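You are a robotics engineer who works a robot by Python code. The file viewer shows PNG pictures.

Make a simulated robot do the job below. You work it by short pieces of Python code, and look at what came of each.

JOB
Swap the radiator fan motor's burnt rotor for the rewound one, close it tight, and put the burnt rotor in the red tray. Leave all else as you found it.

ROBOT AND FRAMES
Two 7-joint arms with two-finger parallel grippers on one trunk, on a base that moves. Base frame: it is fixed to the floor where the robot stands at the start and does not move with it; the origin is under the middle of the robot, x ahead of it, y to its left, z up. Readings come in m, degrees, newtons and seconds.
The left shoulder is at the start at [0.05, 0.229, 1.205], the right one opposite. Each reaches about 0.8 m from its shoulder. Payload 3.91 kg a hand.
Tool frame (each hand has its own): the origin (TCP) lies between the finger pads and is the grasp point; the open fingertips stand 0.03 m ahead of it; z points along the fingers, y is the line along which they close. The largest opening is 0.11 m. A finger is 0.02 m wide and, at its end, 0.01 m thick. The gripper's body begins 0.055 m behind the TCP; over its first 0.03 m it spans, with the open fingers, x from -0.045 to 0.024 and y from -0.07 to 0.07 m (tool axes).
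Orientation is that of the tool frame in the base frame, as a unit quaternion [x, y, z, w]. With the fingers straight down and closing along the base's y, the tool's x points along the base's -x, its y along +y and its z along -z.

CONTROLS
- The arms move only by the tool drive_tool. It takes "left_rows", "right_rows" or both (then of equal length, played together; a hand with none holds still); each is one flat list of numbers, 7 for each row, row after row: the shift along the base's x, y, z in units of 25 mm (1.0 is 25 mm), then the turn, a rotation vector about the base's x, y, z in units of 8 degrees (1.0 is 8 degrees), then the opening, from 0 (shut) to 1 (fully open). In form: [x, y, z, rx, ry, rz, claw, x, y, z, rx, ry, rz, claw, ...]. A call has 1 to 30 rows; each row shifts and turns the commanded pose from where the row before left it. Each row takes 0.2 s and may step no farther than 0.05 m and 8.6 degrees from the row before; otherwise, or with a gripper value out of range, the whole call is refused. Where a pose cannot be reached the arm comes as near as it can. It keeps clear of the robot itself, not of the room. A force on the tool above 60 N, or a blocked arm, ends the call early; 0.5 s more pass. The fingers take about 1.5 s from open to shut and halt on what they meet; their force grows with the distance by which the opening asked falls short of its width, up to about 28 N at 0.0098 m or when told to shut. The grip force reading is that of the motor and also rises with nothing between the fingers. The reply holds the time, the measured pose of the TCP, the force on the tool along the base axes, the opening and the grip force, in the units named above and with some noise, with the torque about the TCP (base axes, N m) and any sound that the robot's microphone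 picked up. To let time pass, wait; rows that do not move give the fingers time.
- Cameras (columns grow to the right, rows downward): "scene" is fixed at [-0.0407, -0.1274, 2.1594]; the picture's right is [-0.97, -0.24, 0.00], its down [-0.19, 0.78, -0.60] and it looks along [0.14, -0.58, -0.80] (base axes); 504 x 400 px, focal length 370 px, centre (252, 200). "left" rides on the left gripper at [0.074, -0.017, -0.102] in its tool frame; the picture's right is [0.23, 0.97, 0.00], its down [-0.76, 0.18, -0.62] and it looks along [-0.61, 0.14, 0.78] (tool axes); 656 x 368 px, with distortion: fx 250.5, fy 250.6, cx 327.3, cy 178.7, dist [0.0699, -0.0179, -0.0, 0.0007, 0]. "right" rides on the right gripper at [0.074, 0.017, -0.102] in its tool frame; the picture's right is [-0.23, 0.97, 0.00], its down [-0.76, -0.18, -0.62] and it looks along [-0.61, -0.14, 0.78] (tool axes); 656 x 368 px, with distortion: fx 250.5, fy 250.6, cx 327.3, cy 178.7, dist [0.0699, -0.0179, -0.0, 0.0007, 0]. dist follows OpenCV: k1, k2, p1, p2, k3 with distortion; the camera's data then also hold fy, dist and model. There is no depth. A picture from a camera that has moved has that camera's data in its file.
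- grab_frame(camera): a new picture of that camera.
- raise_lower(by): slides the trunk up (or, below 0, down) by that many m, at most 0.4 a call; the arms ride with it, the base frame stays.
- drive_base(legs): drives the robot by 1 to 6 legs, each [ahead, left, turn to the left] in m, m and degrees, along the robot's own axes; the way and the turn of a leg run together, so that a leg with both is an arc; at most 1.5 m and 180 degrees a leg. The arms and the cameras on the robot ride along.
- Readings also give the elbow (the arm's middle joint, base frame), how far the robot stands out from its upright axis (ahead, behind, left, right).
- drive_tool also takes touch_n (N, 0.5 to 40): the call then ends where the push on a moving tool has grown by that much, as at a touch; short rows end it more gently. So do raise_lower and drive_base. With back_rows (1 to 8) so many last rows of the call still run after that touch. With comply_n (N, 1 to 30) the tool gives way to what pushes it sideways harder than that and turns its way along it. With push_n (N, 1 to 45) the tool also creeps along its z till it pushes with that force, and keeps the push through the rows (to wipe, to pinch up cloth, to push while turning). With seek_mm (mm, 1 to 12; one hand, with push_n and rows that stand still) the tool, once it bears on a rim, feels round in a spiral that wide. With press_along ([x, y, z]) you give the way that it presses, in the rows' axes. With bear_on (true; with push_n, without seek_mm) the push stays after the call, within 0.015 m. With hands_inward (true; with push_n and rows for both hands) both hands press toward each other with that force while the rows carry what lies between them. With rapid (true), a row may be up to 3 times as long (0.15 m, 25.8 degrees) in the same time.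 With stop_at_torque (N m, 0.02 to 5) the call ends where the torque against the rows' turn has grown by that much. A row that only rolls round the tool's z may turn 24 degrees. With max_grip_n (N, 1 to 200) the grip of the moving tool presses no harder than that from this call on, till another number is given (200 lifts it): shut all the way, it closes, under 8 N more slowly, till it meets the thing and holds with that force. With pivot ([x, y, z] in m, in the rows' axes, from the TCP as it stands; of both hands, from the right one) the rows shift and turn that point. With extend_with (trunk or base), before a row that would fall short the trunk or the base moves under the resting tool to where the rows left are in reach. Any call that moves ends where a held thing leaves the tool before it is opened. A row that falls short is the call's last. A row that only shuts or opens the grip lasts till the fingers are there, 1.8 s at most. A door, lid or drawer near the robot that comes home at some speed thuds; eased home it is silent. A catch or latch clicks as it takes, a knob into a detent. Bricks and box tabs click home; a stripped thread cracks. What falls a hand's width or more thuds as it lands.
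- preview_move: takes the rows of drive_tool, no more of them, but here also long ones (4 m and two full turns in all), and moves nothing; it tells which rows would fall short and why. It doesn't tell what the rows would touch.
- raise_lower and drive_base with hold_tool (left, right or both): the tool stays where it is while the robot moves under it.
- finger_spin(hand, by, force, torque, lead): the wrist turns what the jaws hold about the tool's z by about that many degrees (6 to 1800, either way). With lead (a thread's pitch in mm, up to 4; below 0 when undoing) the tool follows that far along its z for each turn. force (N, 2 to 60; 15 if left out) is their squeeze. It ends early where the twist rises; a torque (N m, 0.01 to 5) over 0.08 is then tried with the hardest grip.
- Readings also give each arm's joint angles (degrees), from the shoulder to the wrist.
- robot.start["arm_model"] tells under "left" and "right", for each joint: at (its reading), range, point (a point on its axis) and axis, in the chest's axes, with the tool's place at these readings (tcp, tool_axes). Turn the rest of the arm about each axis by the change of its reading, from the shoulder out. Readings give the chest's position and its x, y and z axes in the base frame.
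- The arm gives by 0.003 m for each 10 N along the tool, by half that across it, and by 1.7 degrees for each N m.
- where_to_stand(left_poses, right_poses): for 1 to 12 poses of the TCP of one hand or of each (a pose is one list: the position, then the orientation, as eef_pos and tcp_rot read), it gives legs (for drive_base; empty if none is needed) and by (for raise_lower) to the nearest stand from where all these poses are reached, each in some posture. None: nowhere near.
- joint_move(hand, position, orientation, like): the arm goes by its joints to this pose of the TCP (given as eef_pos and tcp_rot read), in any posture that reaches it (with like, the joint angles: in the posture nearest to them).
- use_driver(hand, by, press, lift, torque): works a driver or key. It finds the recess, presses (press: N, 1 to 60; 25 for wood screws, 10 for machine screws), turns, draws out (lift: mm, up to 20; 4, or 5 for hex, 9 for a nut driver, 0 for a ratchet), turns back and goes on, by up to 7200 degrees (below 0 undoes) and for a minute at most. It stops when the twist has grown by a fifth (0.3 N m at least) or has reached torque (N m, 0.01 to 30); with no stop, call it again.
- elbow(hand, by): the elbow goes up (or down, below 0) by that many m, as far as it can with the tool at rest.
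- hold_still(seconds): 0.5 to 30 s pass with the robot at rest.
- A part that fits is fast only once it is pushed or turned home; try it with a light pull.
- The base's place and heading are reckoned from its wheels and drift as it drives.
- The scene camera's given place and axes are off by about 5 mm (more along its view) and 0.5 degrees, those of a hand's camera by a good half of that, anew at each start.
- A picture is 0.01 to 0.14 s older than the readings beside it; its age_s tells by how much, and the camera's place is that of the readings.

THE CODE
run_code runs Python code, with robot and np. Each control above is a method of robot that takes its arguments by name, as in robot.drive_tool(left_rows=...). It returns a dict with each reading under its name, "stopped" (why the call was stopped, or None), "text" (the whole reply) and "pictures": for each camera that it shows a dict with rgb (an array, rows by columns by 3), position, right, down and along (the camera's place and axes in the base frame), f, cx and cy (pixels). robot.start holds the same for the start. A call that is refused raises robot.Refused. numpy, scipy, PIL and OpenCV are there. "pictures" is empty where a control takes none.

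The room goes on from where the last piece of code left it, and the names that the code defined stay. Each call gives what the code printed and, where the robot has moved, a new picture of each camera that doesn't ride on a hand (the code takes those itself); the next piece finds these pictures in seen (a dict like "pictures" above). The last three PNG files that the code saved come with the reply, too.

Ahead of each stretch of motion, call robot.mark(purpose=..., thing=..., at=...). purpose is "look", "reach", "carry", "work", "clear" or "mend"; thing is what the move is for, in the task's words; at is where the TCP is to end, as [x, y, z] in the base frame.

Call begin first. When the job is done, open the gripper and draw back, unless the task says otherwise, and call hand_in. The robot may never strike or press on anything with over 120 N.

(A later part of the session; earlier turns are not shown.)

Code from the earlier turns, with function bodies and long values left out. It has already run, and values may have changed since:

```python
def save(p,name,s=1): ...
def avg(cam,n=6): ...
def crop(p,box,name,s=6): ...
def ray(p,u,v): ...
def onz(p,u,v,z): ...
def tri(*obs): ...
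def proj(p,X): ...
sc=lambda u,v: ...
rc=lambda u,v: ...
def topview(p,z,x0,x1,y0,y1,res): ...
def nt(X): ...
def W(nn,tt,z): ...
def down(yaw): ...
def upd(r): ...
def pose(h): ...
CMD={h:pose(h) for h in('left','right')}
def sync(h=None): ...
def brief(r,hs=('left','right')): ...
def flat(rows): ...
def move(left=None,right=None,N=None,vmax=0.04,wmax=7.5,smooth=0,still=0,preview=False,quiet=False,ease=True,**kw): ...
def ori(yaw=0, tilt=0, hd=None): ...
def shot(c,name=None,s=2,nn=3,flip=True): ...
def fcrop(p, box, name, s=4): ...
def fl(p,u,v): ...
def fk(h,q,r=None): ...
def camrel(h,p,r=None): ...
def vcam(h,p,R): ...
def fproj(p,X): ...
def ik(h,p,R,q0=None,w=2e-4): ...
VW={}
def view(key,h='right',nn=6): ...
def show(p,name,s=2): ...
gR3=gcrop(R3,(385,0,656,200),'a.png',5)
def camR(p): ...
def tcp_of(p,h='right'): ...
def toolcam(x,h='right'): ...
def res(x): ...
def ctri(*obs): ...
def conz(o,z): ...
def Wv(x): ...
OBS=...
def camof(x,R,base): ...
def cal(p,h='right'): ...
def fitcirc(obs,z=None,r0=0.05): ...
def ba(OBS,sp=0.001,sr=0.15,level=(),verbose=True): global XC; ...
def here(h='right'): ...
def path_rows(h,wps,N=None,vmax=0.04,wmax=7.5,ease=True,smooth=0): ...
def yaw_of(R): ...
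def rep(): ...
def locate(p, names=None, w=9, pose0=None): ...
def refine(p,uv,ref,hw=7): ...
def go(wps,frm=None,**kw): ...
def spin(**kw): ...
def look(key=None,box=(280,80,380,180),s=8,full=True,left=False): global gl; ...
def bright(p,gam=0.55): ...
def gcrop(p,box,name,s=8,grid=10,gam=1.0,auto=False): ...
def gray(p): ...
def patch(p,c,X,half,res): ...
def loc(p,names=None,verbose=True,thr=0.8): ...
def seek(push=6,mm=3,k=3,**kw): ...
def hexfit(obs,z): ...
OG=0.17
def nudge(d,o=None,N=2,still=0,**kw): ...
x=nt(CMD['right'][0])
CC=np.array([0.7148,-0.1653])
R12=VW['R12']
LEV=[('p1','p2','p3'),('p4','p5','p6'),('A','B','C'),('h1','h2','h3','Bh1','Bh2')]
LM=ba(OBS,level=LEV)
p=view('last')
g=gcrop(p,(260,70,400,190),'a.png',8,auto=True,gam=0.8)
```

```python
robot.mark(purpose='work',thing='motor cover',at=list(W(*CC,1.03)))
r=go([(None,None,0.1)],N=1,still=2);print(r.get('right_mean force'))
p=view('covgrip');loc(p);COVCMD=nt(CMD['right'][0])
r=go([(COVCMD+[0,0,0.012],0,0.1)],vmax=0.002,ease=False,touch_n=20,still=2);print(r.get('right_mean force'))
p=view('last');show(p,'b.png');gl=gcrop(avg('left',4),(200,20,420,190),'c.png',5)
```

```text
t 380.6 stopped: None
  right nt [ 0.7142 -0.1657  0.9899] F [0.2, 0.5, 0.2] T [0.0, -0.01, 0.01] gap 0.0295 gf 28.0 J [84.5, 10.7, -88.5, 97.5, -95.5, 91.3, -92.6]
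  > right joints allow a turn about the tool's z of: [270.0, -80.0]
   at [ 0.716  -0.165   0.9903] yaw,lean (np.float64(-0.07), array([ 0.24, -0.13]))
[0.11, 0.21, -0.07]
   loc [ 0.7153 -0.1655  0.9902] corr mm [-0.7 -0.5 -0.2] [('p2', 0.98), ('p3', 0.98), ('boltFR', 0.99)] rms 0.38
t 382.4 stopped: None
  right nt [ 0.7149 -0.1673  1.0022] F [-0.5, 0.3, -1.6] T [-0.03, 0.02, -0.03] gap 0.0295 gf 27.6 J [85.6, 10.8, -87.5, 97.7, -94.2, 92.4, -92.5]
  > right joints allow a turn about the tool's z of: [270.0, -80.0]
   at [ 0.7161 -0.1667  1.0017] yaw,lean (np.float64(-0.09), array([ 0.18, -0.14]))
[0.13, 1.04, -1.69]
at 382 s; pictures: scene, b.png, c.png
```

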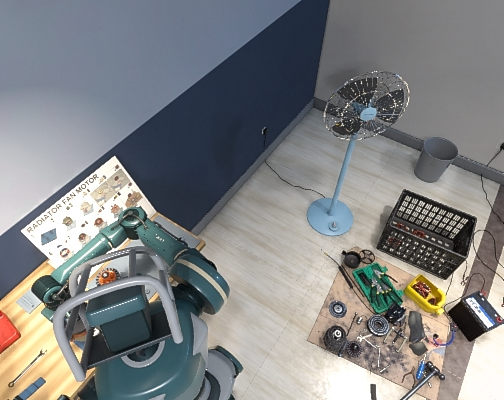

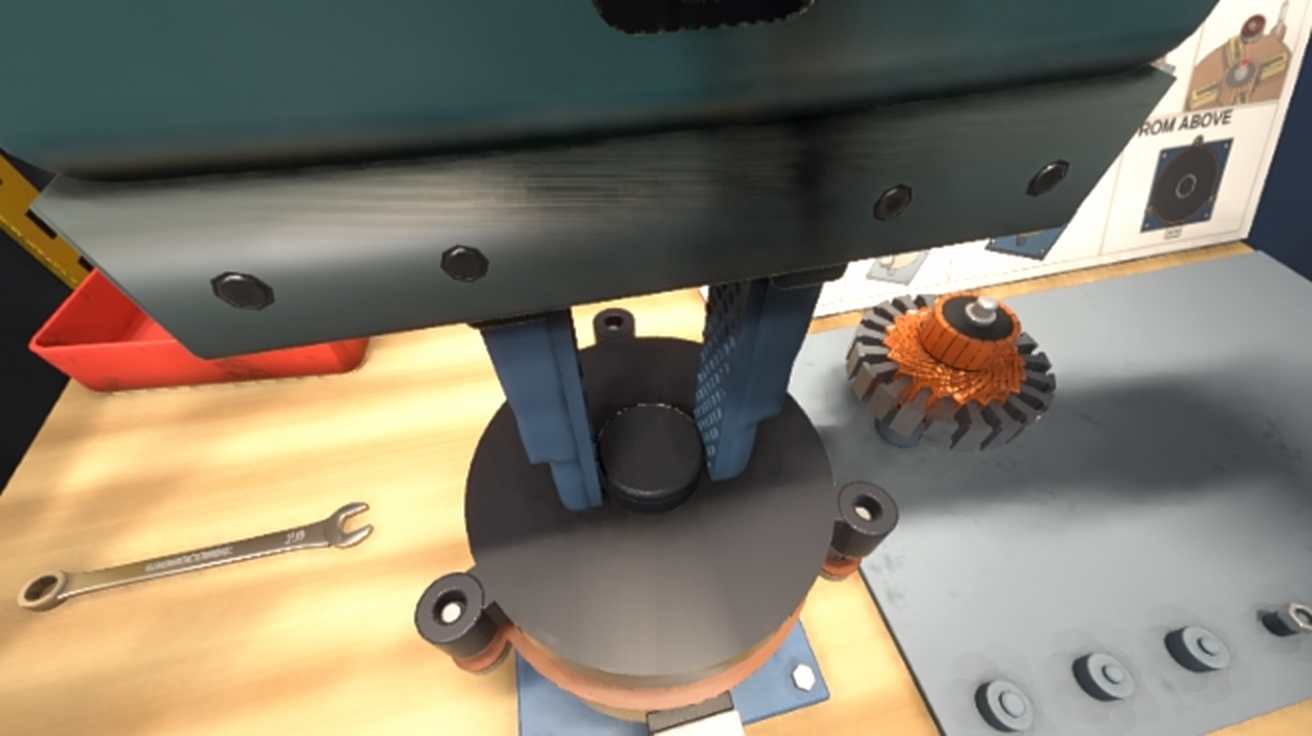

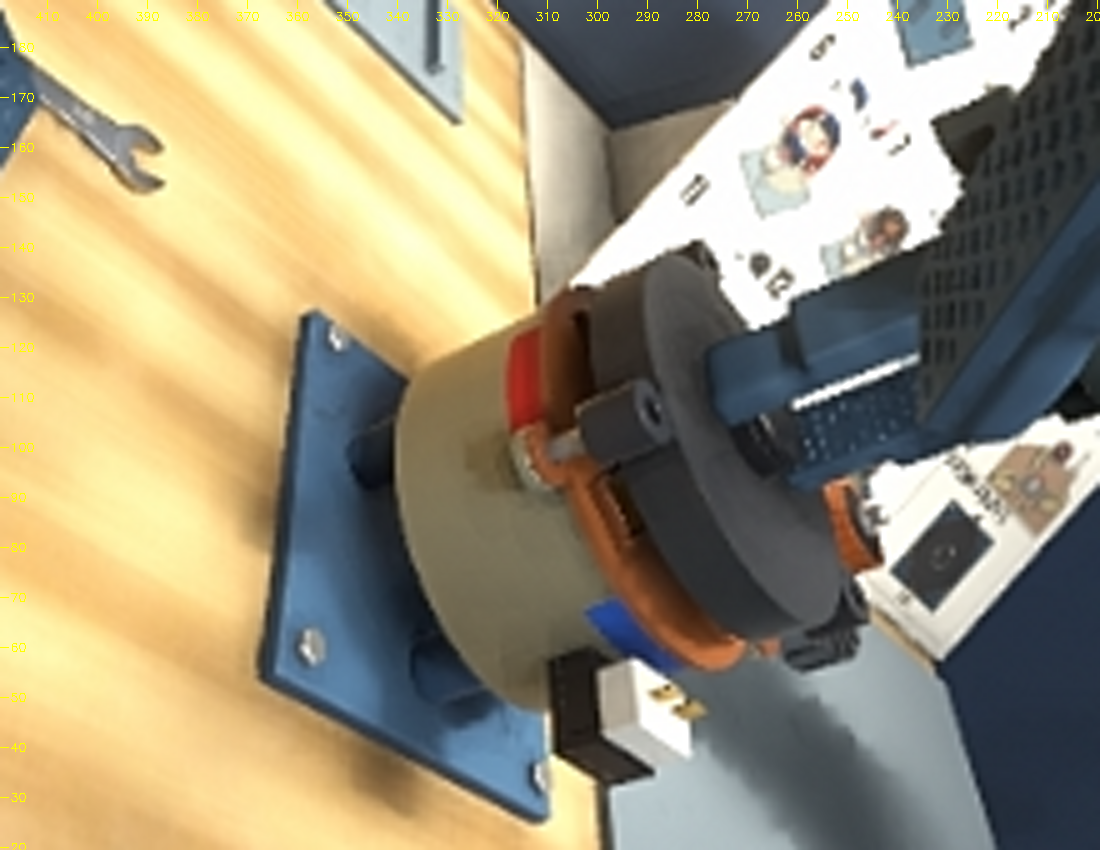

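```python
COVP=np.array([0.765,-0.572])
robot.mark(purpose='carry',thing='motor cover',at=list(W(*COVP,0.905)))
r=go([(COVCMD+[0,0,0.055],0,0.1)],vmax=0.008)
p=view('last');show(p,'b.png');gl=gcrop(avg('left',4),(220,20,400,170),'c.png',7)
```

```text
t 384.3 stopped: None
  right nt [ 0.7143 -0.1661  1.0452] F [-0.6, -0.3, -1.4] T [0.0, 0.02, 0.01] gap 0.0295 gf 27.9 J [89.5, 10.5, -84.0, 97.5, -89.9, 96.1, -92.2]
  > right joints allow a turn about the tool's z of: [260.0, -80.0]
   at [ 0.7147 -0.1646  1.0459] yaw,lean (np.float64(0.01), array([ 0.19, -0.18]))
at 384 s; pictures: scene, b.png, c.png
```

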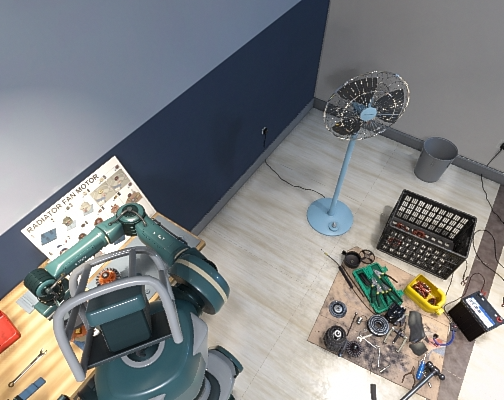

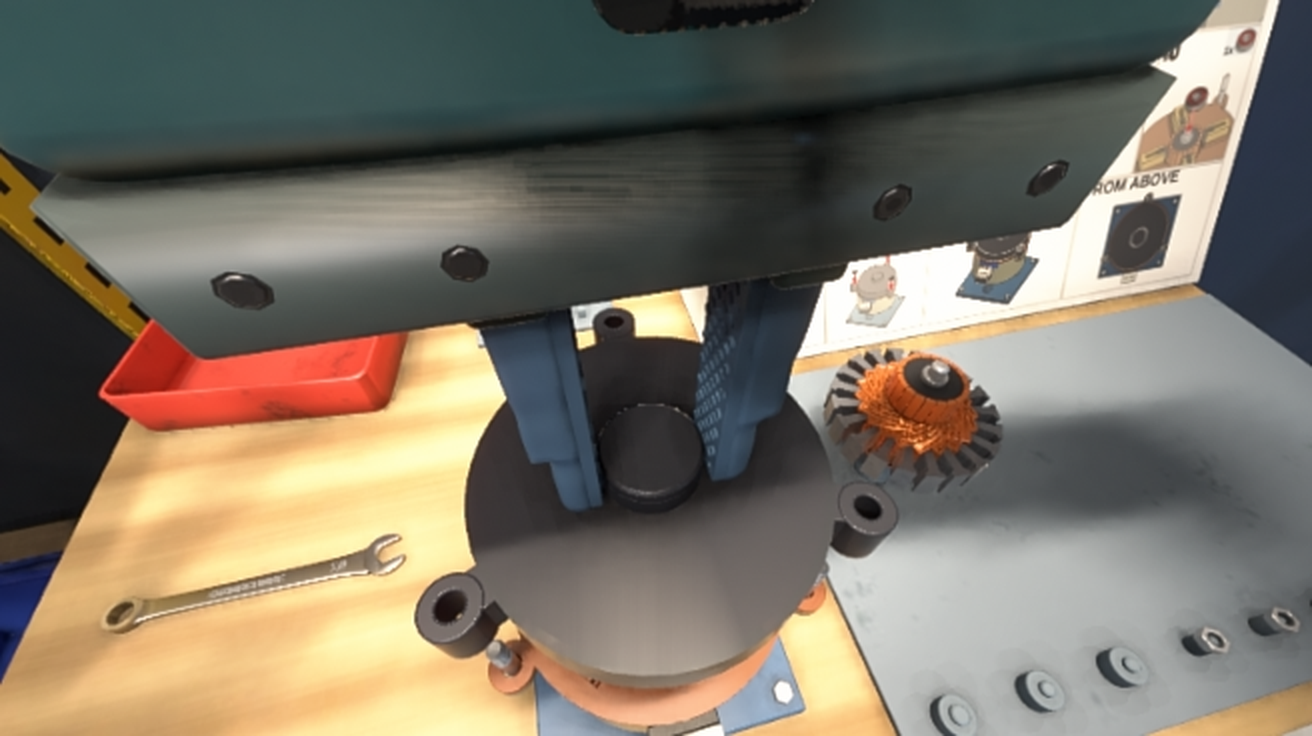

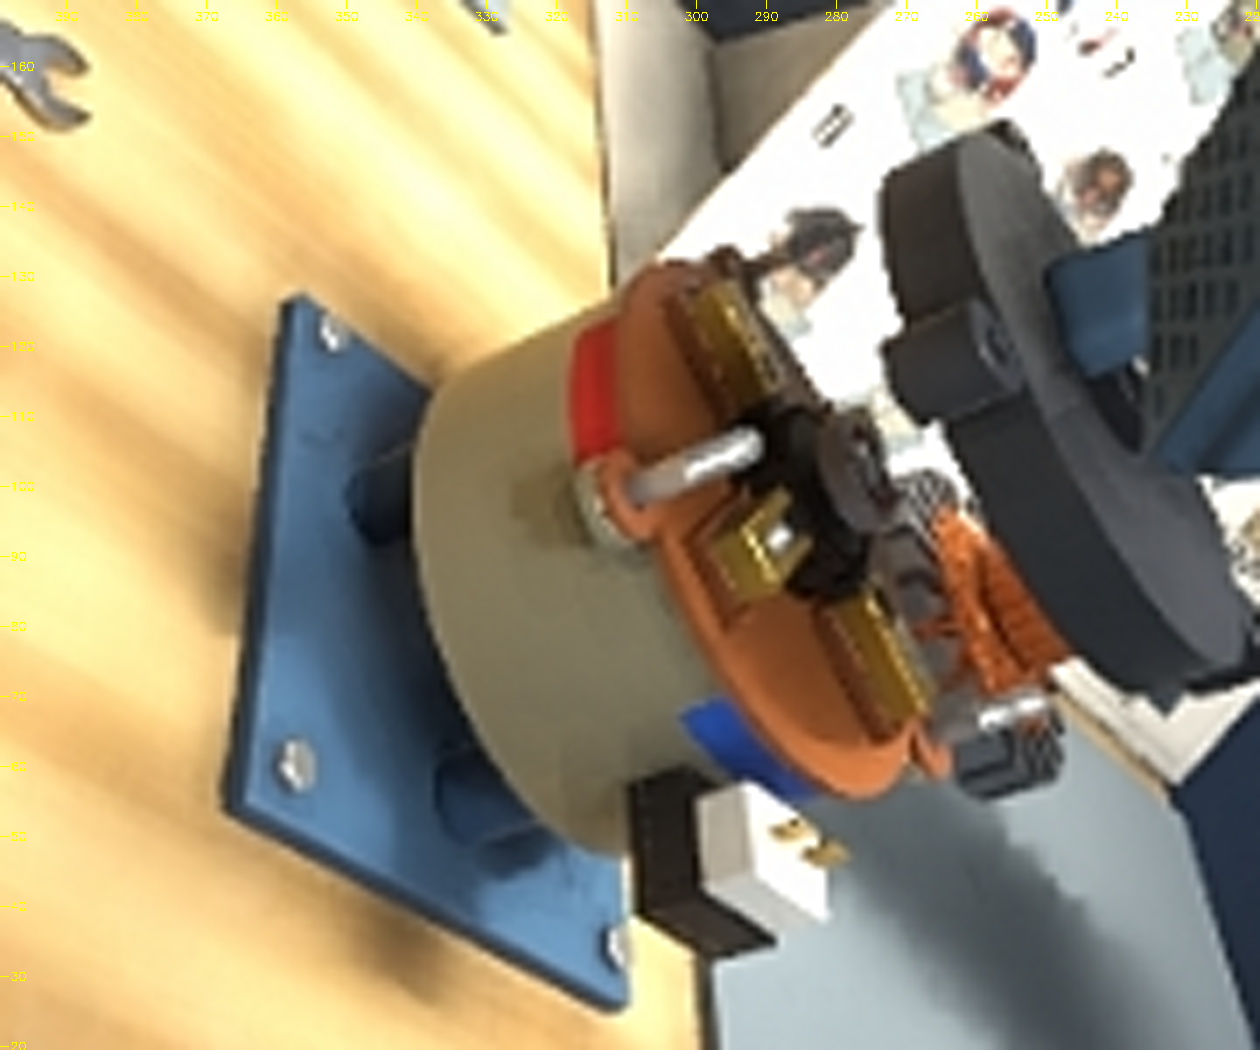

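```python
r=go([((0.735,-0.44,1.045),0,0.1),((*COVP,0.97),0,0.1),((*COVP,0.914),0,0.1)],smooth=0.8,quiet=True)
r=go([((*COVP,0.899),0,0.1)],vmax=0.003,ease=False,touch_n=4)
p=view('covpark');loc(p);show(p,'b.png')
```

```text
at [ 0.7664 -0.5734  0.9147] yaw,lean (np.float64(-0.17), array([ 0.25, -0.23]))
t 389.3 stopped: stopped in row 5 (right hand): the force on the tool changed by as much as was asked; the commanded pose now lies on the row's line, as far along as the tool got
  right nt [ 0.7641 -0.5725  0.9038] F [0.1, 0.1, 0.6] T [-0.04, 0.01, -0.06] gap 0.0295 gf 28.0 J [72.2, 68.0, -86.9, 97.9, -98.8, 77.5, -148.5]
  > right joints allow a turn about the tool's z of: [320.0, -20.0]
  > stopped in row 5 (right hand): the force on the tool changed by as much as was asked; the commanded pose now lies on the row's line, as far along as the tool got
   at [ 0.7659 -0.5735  0.9045] yaw,lean (np.float64(-0.14), array([ 0.24, -0.25]))
   loc [ 0.7659 -0.5735  0.9045] corr mm [0. 0. 0.] [] rms None
at 389 s; pictures: scene, b.png
```

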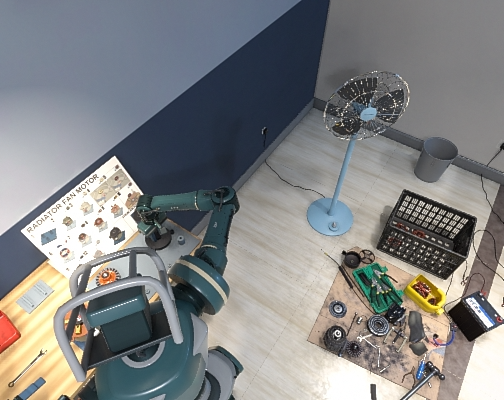

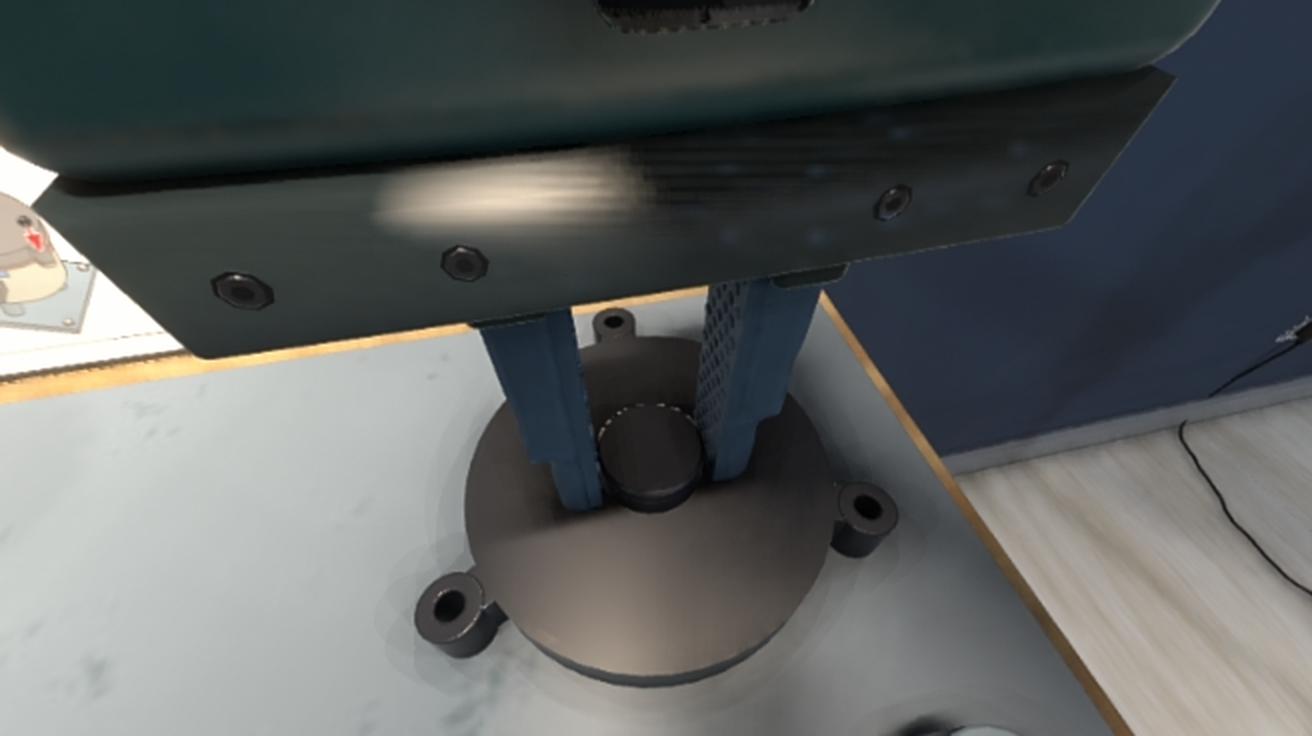

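```python
COVPARK=nt(CMD['right'][0]).copy();x=COVPARK
robot.mark(purpose='clear',thing='motor cover',at=list(W(x[0],x[1],0.94)))
r=go([(None,None,0.37)],N=1,quiet=True)
robot.mark(purpose='reach',thing='upper bearing',at=list(W(*CC,0.99)))
r=go([((x[0],x[1],0.95),0,0.37),((0.74,-0.42,1.02),0,0.37),((0.722,-0.235,1.015),0,0.37)],smooth=0.7,still=1)
p=view('R13');loc(p);show(p,'b.png');gA=gcrop(p,(350,0,600,200),'a.png',6,gam=0.8)
```

```text
at [ 0.7659 -0.5735  0.9045] yaw,lean (np.float64(-0.13), array([ 0.24, -0.24]))
t 393.1 stopped: None
  right nt [ 0.7196 -0.2368  1.0153] F [0.7, 0.0, 0.9] T [-0.02, 0.0, 0.0] gap 0.0406 gf 0.0 J [84.5, 23.4, -83.0, 106.6, -93.6, 95.9, -96.4]
  > right joints allow a turn about the tool's z of: [270.0, -70.0]
   at [ 0.72   -0.2363  1.0151] yaw,lean (np.float64(-0.12), array([0.02, 0.13]))
   loc [ 0.72   -0.2363  1.0151] corr mm [0. 0. 0.] [] rms None
at 393 s; pictures: scene, b.png, a.png
```

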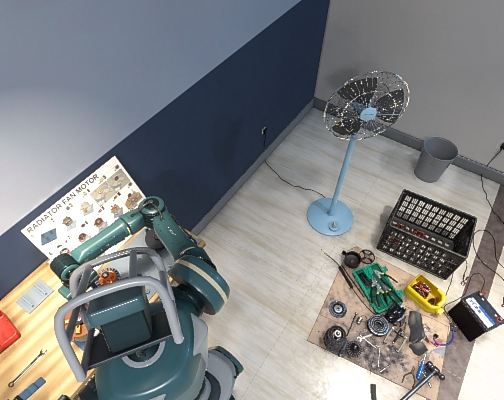

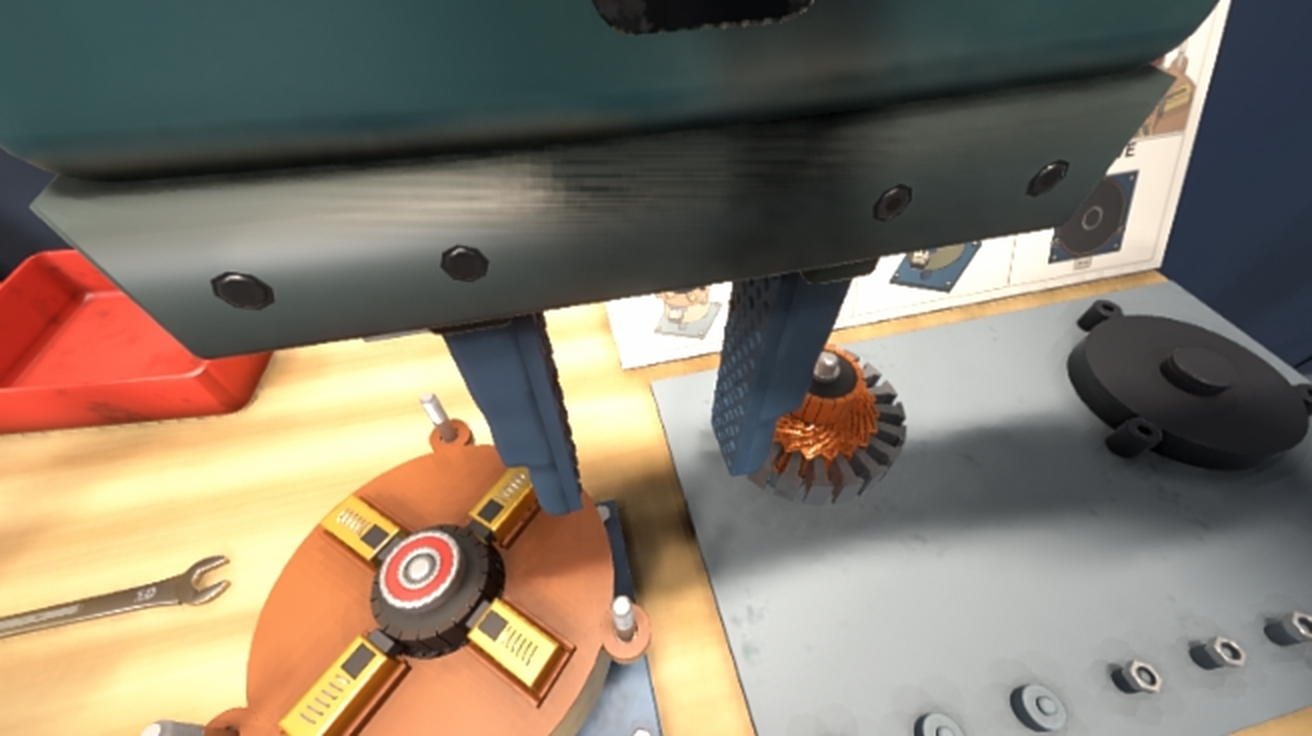

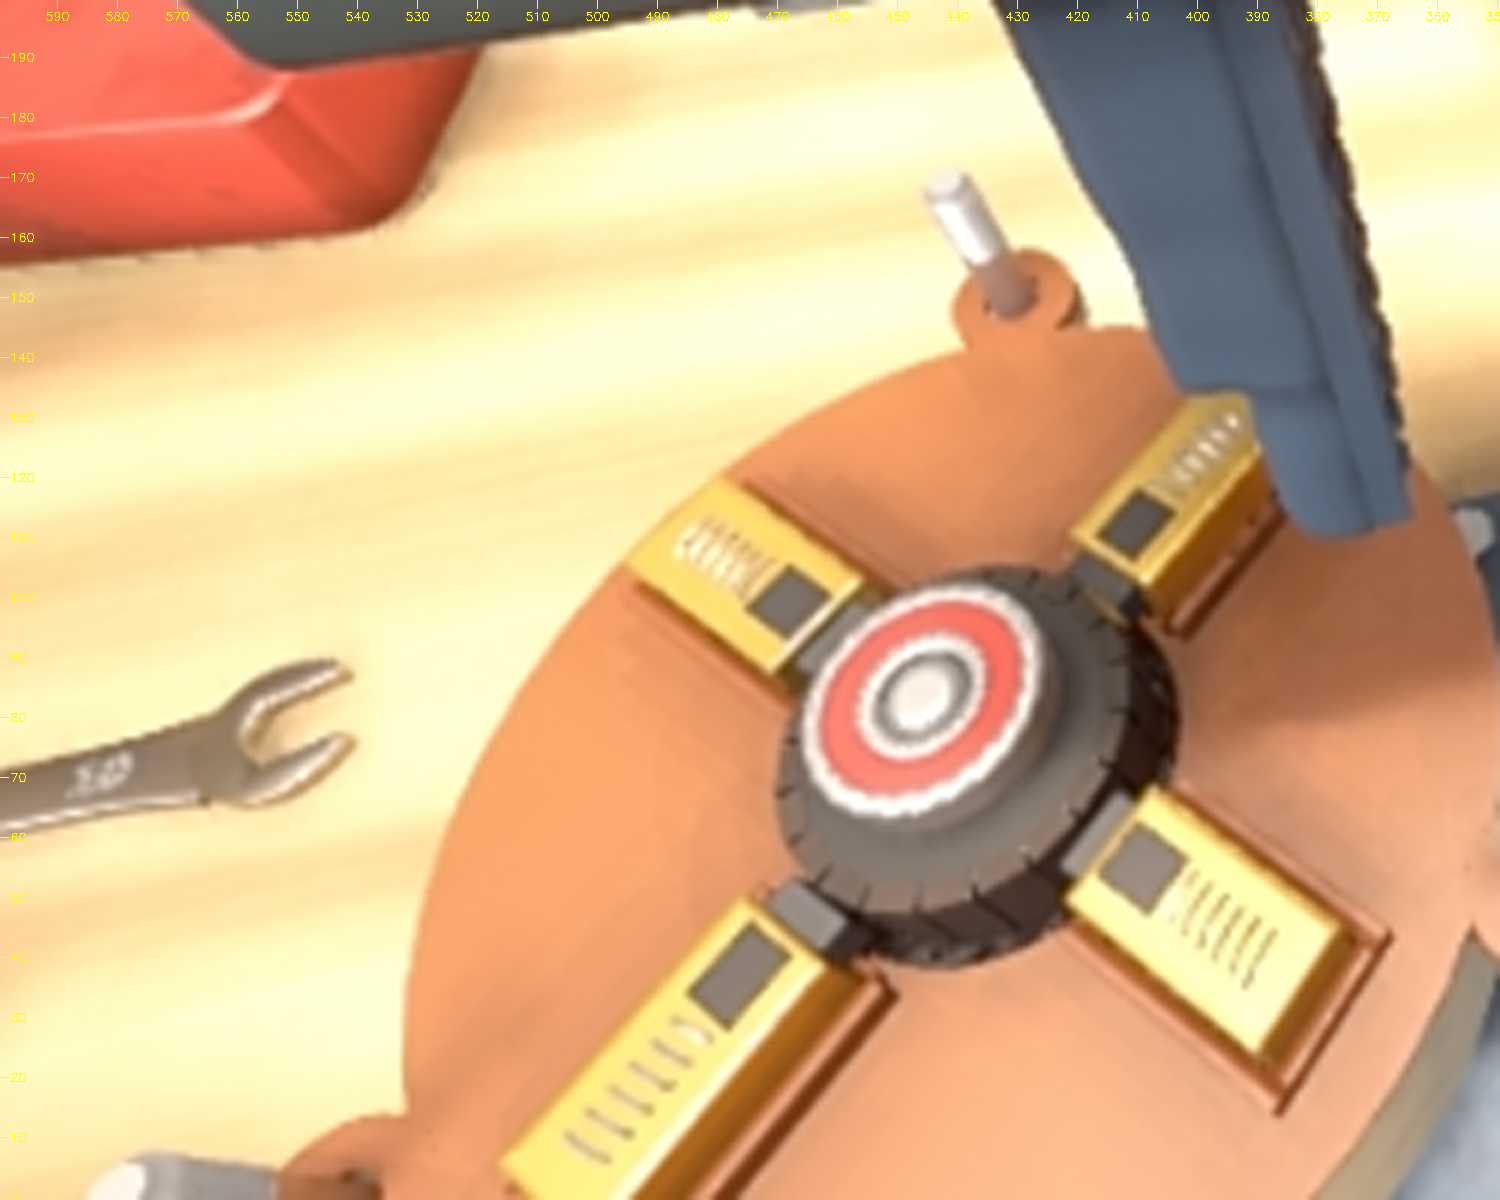

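```python
r=go([((CC[0],CC[1]-0.0003,1.006),0,0.29)],vmax=0.02,still=1)
p=view('R14');loc(p);show(p,'b.png');gB=gcrop(p,(215,0,455,205),'a.png',6,gam=0.8)
```

```text
t 394.8 stopped: None
  right nt [ 0.7121 -0.165   1.0067] F [0.5, 1.2, 0.2] T [0.0, 0.0, -0.03] gap 0.0325 gf 0.0 J [84.3, 10.6, -84.5, 97.8, -95.0, 95.1, -92.4]
  > right joints allow a turn about the tool's z of: [270.0, -80.0]
   at [ 0.7134 -0.1649  1.0078] yaw,lean (np.float64(-0.08), array([-0.09,  0.02]))
   loc [ 0.7137 -0.1647  1.0075] corr mm [ 0.3  0.1 -0.3] [('p2', 0.98), ('p3', 0.98), ('boltFR', 0.98)] rms 0.29
at 395 s; pictures: scene, b.png, a.png
```

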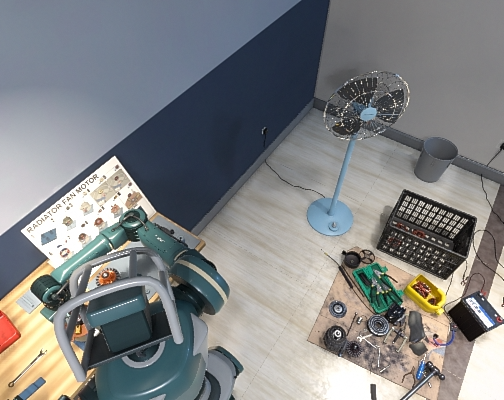

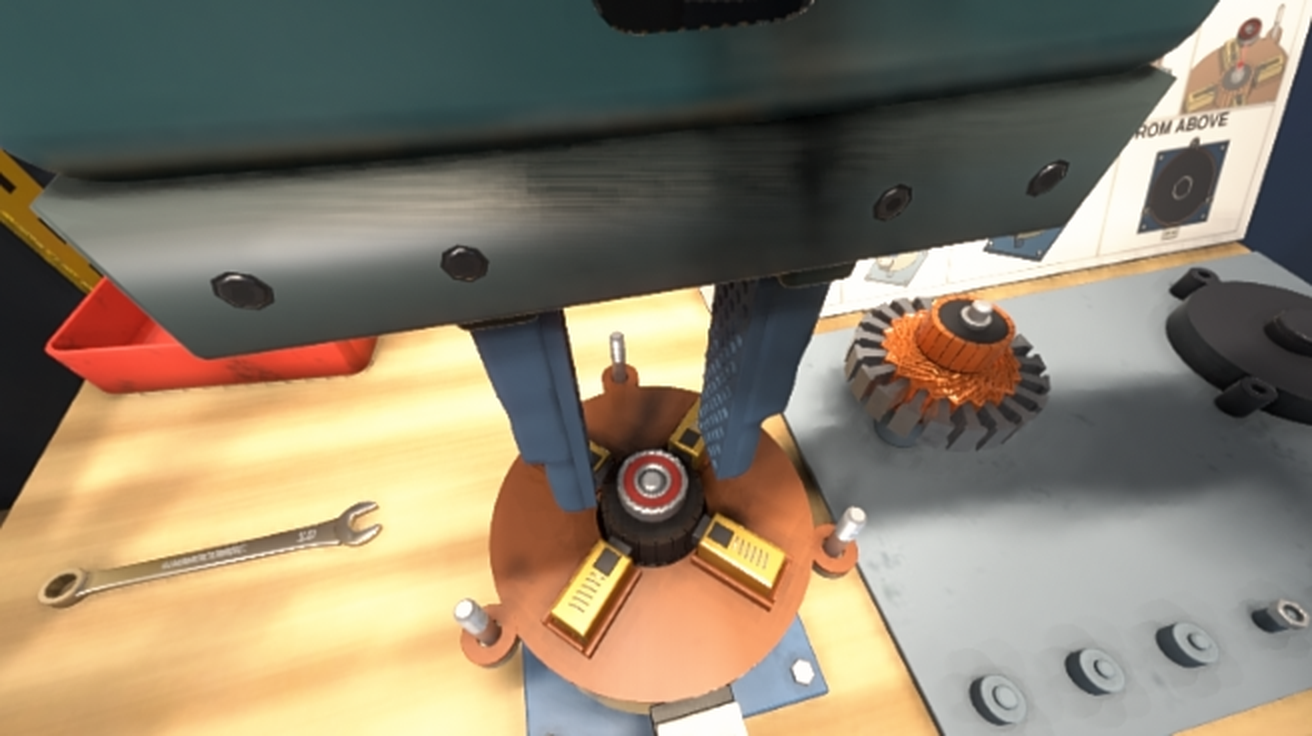

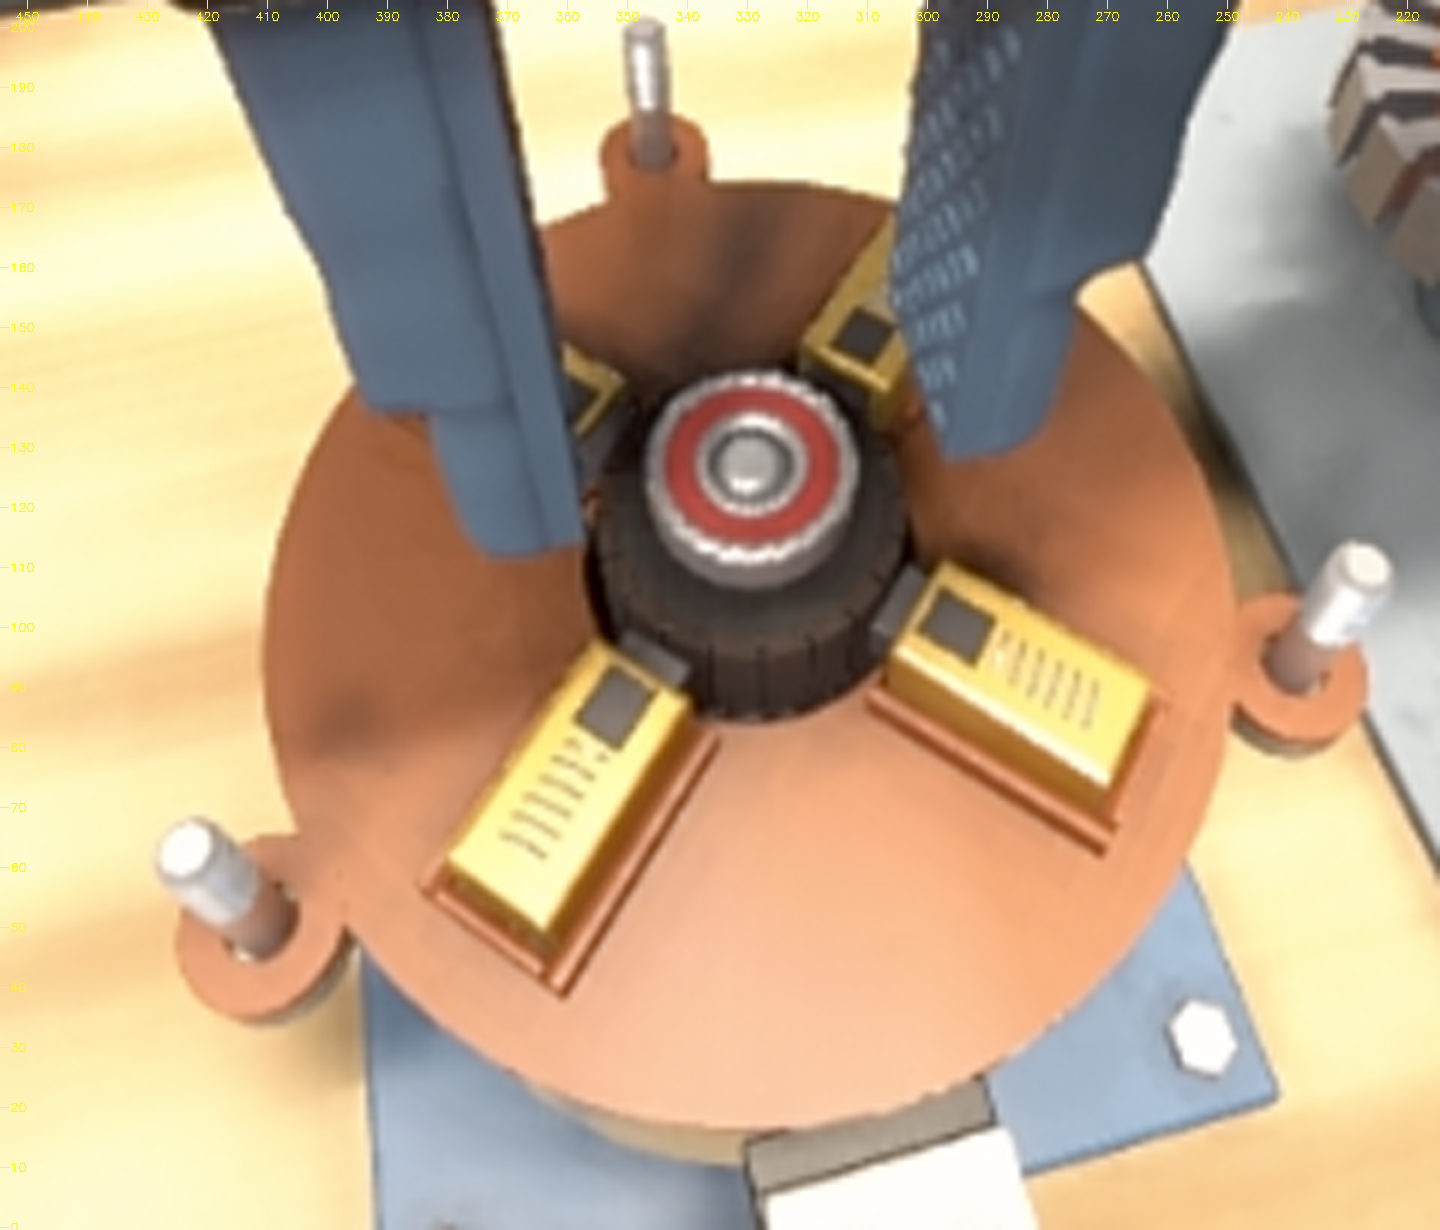

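```python
R13,R14=VW['R13'],VW['R14']
OBS['A']+=[gB(1360,569),fl(R13,621,604)];OBS['B']+=[gB(186,849)];OBS['C']+=[gB(644,28),gA(944,186)];OBS['boltFR'].append(gB(1204,1039))
for k,uv in dict(p1=(1002,698),p2=(1102,668),p3=(1197,641),rot=(984,305)).items(): OBS[k].append(fl(R14,*uv))
for k,uv in dict(p3=(1047,706),rot=(829,358)).items(): OBS[k].append(fl(R13,*uv))
new={'shaft':[gA(920,692),gB(748,461)],
'rA1':[gA(1155,784),gB(946,561)],'rA2':[gA(1066,898),gB(888,657)],'rA3':[gA(1254,1052),gB(1108,787)],'rA4':[gA(1337,930),gB(1150,680)],
'lA1':[gA(745,897),gB(598,641)],'lA2':[gA(828,957),gB(690,699)],'lA3':[gA(499,1164),gB(444,858)],
'pk1':[gA(1281,1108),gB(1106,853)],'pk2':[gA(1392,935),gB(1170,697)],'pk3':[gA(897,993),gB(720,738)],
'fr1':[gA(1071,531),gB(803,346)],'fr2':[gA(1146,585),gB(885,386)],'fl1':[gA(863,580),gB(625,378)]}
OBS.update(new);LM=ba(OBS,level=LEV)
for k in list(new)+['A','B','C']: print(k,LM[k],(LM[k][:2]-CC).round(4))
brg=[gA(*a) for a in [(801,735),(825,665),(885,605),(960,583),(1020,605),(1041,665),(1015,745),(960,795),(890,816),(830,797)]]+[gB(*a) for a in [(644,465),(670,400),(750,368),(830,400),(858,465),(830,530),(750,565),(672,532)]]
print('bearing',fitcirc(brg,r0=0.01))
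pl=[gA(*a) for a in [(403,1040),(440,840),(540,660),(620,565),(730,470),(850,392),(950,350),(1120,325),(1440,505),(1490,610),(1440,1020),(1380,1120),(1330,1180)]]+[gB(*a) for a in [(263,670),(285,510),(340,400),(560,220),(780,180),(880,198),(1100,320),(1180,420),(1225,540),(1215,780),(1150,910),(1060,1020),(700,1127),(550,1090),(420,1010),(285,790)]]
print('plate',fitcirc(pl))
com=[gA(*a) for a in [(777,790),(795,850),(850,897),(920,912),(990,897),(1050,855),(1100,795),(1130,720),(1125,650),(1060,580),(1000,564)]]+[gB(*a) for a in [(598,530),(620,595),(700,645),(760,652),(830,632),(885,580),(903,520)]]
print('comm',fitcirc(com,r0=0.017))
```

```text
view [ 0.6595 -0.4088  1.0379] [-0.  -0.2  0. ] [-0.03  0.05 -0.07]
view [ 0.6689 -0.3015  1.0383] [-0.2 -0.2 -0.8] [-0.01 -0.05 -0.07]
view [ 0.6874 -0.2174  1.0092] [ 0.9 -0.4  1.1] [-0.05  0.06 -0.04]
view [ 0.6919 -0.2212  0.9886] [-0.3  0.5 -0.2] [-0.01 -0.02 -0.04]
view [ 0.6425 -0.4262  0.9071] [ 0.7  0.3 -0.8] [ 0.05 -0.04 -0.2 ]
view [ 0.7134 -0.1678  1.0048] [-1.5 -0.4  1. ] [-0.03  0.05  0.21]
view [ 0.7134 -0.1646  1.0073] [ 0.   0.2 -0.5] [0.02 0.02 0.12]
view [ 0.7201 -0.2362  1.0154] [0.2 0.1 0.4] [ 0.02 -0.12  0.04]
rms 0.38408924808425293 XC [-0.0033 -0.0017  0.0035] [ 0.2652 -0.2288  0.0559] [ 0.0192  0.0009 -0.0003]
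shaft [ 0.7151 -0.165   0.963 ] [0.0003 0.0003]
rA1 [ 0.7045 -0.1844  0.9521] [-0.0103 -0.0191]
rA2 [ 0.6964 -0.1756  0.9508] [-0.0184 -0.0103]
rA3 [ 0.679  -0.1926  0.9524] [-0.0358 -0.0273]
rA4 [ 0.6874 -0.2007  0.9521] [-0.0274 -0.0354]
lA1 [ 0.704  -0.1465  0.9523] [-0.0108  0.0188]
lA2 [ 0.6965 -0.1546  0.9519] [-0.0183  0.0107]
lA3 [ 0.6874 -0.1291  0.9515] [-0.0274  0.0362]
pk1 [ 0.6757 -0.193   0.9419] [-0.0391 -0.0277]
pk2 [ 0.6877 -0.2049  0.9435] [-0.0271 -0.0396]
pk3 [ 0.6947 -0.1573  0.9423] [-0.0201  0.008 ]
fr1 [ 0.7341 -0.1759  0.952 ] [ 0.0193 -0.0106]
fr2 [ 0.7259 -0.1839  0.9524] [ 0.0111 -0.0186]
fl1 [ 0.7336 -0.1545  0.9529] [0.0188 0.0108]
A [ 0.6898 -0.2204  0.9667] [-0.025  -0.0551]
B [ 0.6887 -0.1098  0.9668] [-0.0261  0.0555]
C [ 0.7753 -0.1652  0.9665] [0.0605 0.0001]
bearing (array([ 0.7151, -0.1653,  0.0111,  0.9626]), 0.00019)
plate (array([ 0.7148, -0.1653,  0.055 ,  0.9404]), 0.00036)
comm (array([ 0.7152, -0.1653,  0.0169,  0.9522]), 0.00036)
at 395 s; pictures: none, as the robot has not moved
```

```python
AX=np.array([0.7151,-0.1652])
r=go([((AX[0]+0.0002,AX[1]-0.0003,0.985),0,0.28)],vmax=0.006,touch_n=4,still=1)
p=view('brg0');loc(p);g=gcrop(p,(270,80,390,190),'a.png',8,gam=0.8)
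```

```text
t 396.4 stopped: None
  right nt [ 0.7127 -0.1652  0.9846] F [0.5, -0.8, -0.3] T [0.01, 0.0, -0.01] gap 0.0316 gf 0.0 J [82.4, 10.7, -86.3, 97.4, -97.1, 93.1, -92.9]
  > right joints allow a turn about the tool's z of: [270.0, -80.0]
   at [ 0.7153 -0.1653  0.9852] yaw,lean (np.float64(-0.06), array([-0.06,  0.1 ]))
   loc [ 0.7149 -0.1653  0.9855] corr mm [-0.4  0.   0.4] [('p2', 0.98), ('p3', 0.99), ('boltFR', 0.98)] rms 0.17
at 396 s; pictures: scene, a.png
```

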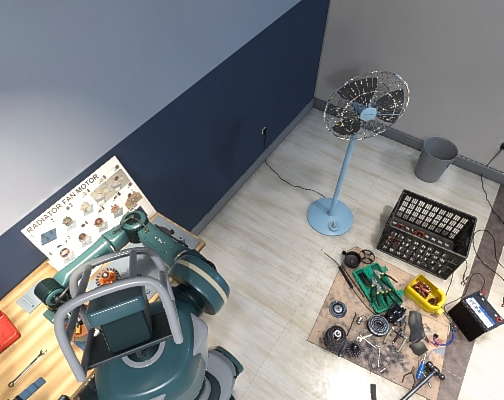

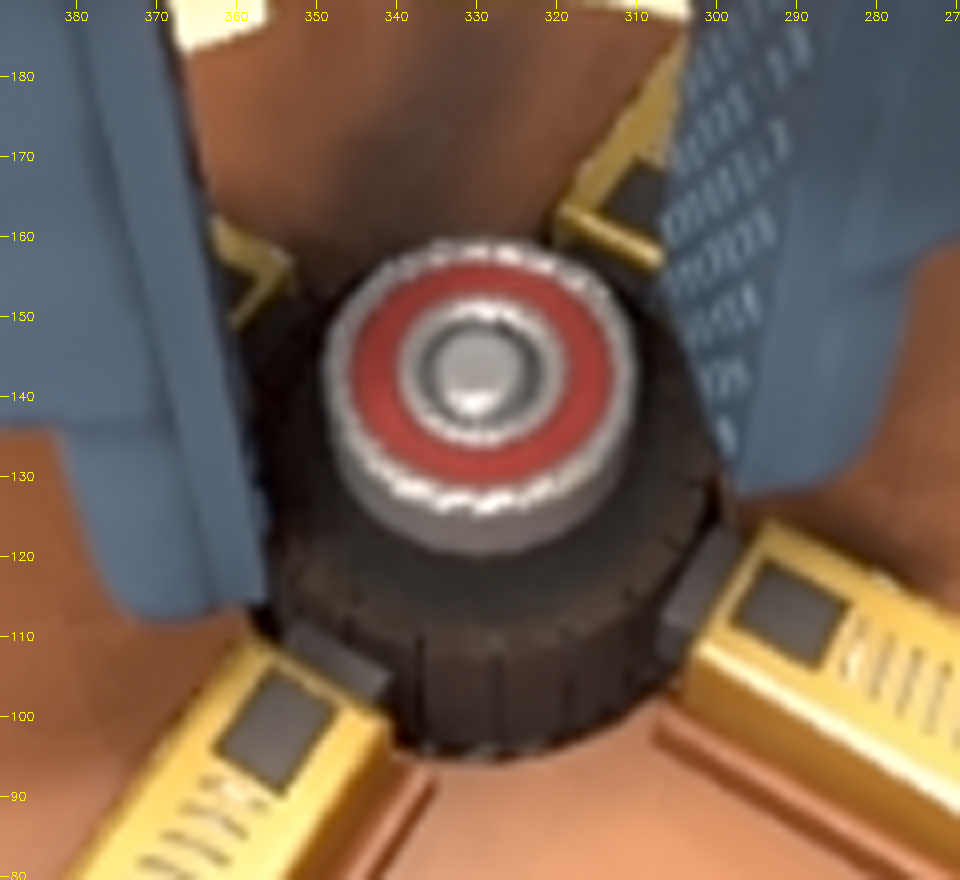

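```python
robot.mark(purpose='work',thing='upper bearing',at=list(W(*AX,1.005)))
r=go([(None,None,0.08)],N=1,still=2);print(r.get('right_mean force'));BRGCMD=nt(CMD['right'][0])
r=go([(BRGCMD+[0,0,0.004],0,0.08)],vmax=0.001,ease=False,touch_n=12,still=2);print(r.get('right_mean force'))
p=view('last');loc(p);g=gcrop(p,(270,80,390,190),'a.png',8,gam=0.8);gl=gcrop(avg('left',4),(220,20,400,170),'c.png',6)
```

```text
t 397.4 stopped: None
  right nt [ 0.7128 -0.1653  0.9846] F [-0.2, -0.1, 0.8] T [0.02, -0.02, 0.01] gap 0.0208 gf 28.1 J [82.4, 10.7, -86.3, 97.4, -97.1, 93.1, -92.9]
  > right joints allow a turn about the tool's z of: [270.0, -80.0]
   at [ 0.7153 -0.1653  0.9852] yaw,lean (np.float64(-0.07), array([-0.05,  0.09]))
[0.23, 0.14, 0.03]
t 399.1 stopped: None
  right nt [ 0.7123 -0.165   0.9897] F [0.2, 0.3, -0.2] T [-0.04, -0.02, -0.01] gap 0.0208 gf 28.1 J [82.7, 10.6, -86.1, 97.6, -96.8, 93.4, -92.7]
  > right joints allow a turn about the tool's z of: [270.0, -80.0]
   at [ 0.7137 -0.1644  0.9879] yaw,lean (np.float64(-0.02), array([-0.08,  0.13]))
[0.45, -0.22, -0.44]
   loc [ 0.7139 -0.1647  0.9891] corr mm [ 0.2 -0.3  1.2] [('p2', 0.98), ('p3', 0.98), ('boltFR', 0.99)] rms 0.21
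at 399 s; pictures: scene, a.png, c.png
```

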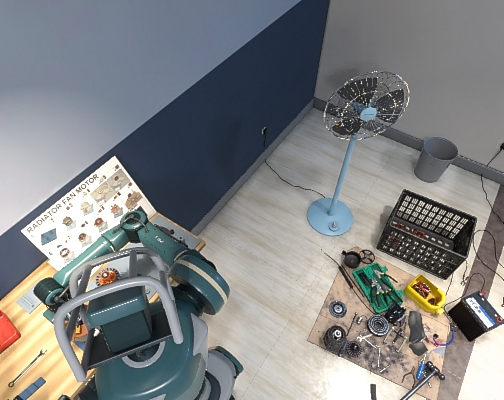

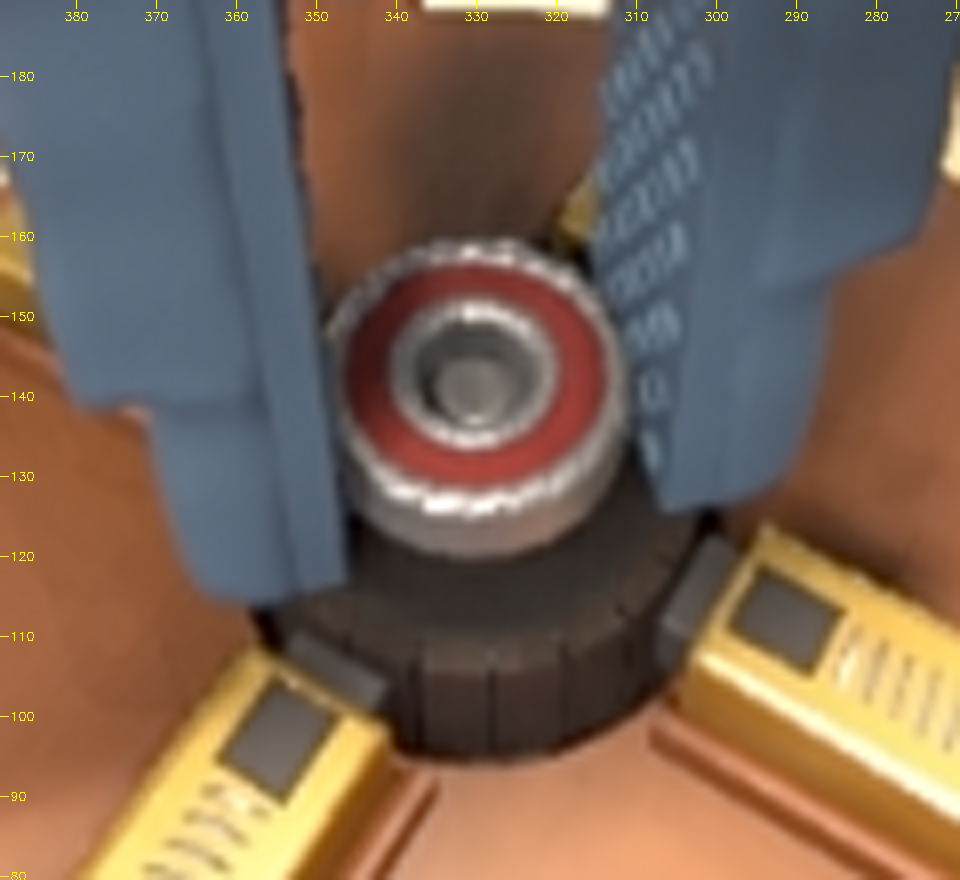

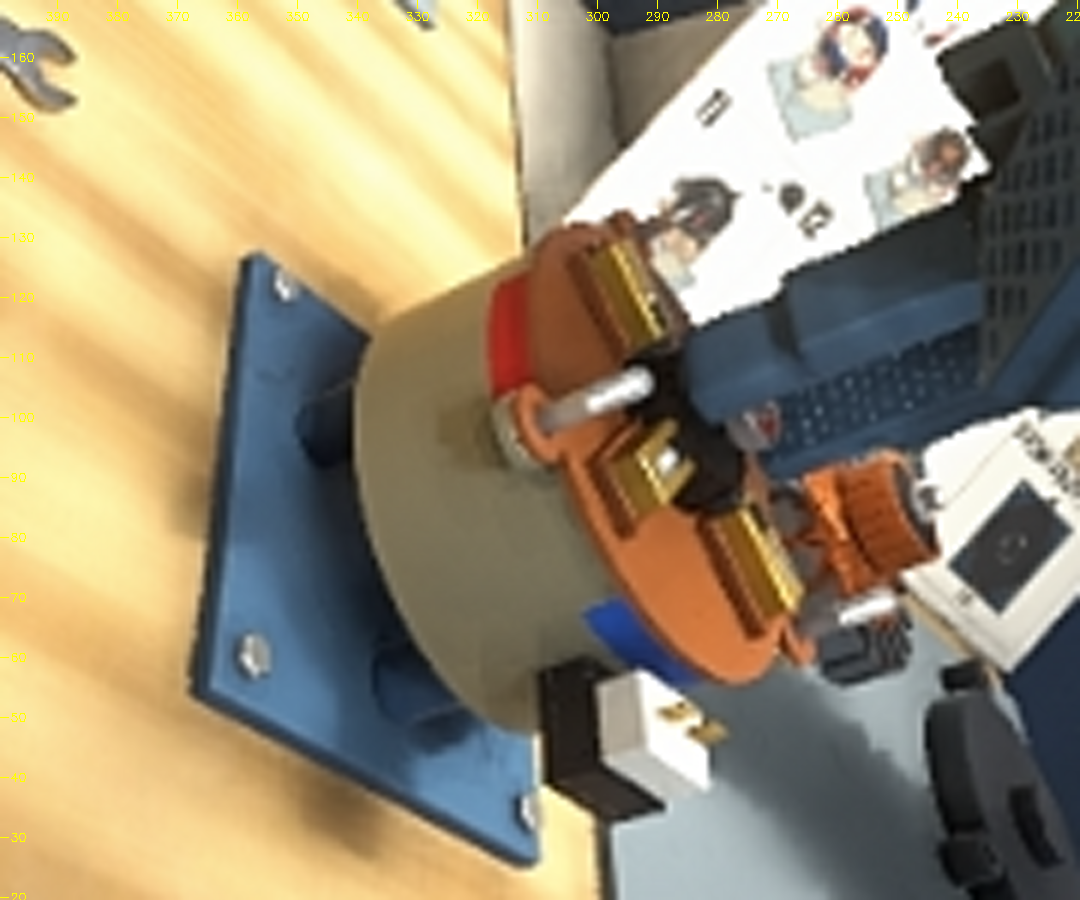

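```python
T=LM['p2']
robot.mark(purpose='carry',thing='upper bearing',at=list(W(T[0],T[1],0.894)))
r=go([(BRGCMD+[0,0,0.014],0,0.08)],vmax=0.006,ease=False,quiet=True)
r=go([(BRGCMD+[0,0,0.032],0,0.08),((0.675,-0.27,1.017),0,0.08),((T[0],T[1],0.945),0,0.08),((T[0],T[1],0.912),0,0.08)],smooth=0.5,quiet=True)
r=go([((T[0],T[1],0.902),0,0.08)],vmax=0.003,ease=False,still=1)
p=view('last');x=loc(p,['p1','p3','boltFR','stand']);g=gcrop(p,(230,70,440,190),'a.png',7,auto=True,gam=0.7)
```

```text
at [ 0.7149 -0.1652  0.9983] yaw,lean (np.float64(-0.12), array([-0.11,  0.11]))
   at [ 0.6411 -0.3366  0.911 ] yaw,lean (np.float64(0.01), array([-0.05,  0.12]))
t 403.0 stopped: None
  right nt [ 0.6401 -0.3352  0.9009] F [-0.5, -0.1, 0.4] T [0.04, -0.02, -0.03] gap 0.0208 gf 28.2 J [71.3, 44.7, -93.6, 127.7, -110.7, 85.0, -94.8]
  > right joints allow a turn about the tool's z of: [280.0, -80.0]
   at [ 0.6424 -0.3331  0.9014] yaw,lean (np.float64(-0.05), array([-0.08,  0.03]))
   loc [ 0.6425 -0.3339  0.9009] corr mm [ 0.1 -0.8 -0.5] [('boltFR', 0.94)] rms 0.09
at 403 s; pictures: scene, a.png
```

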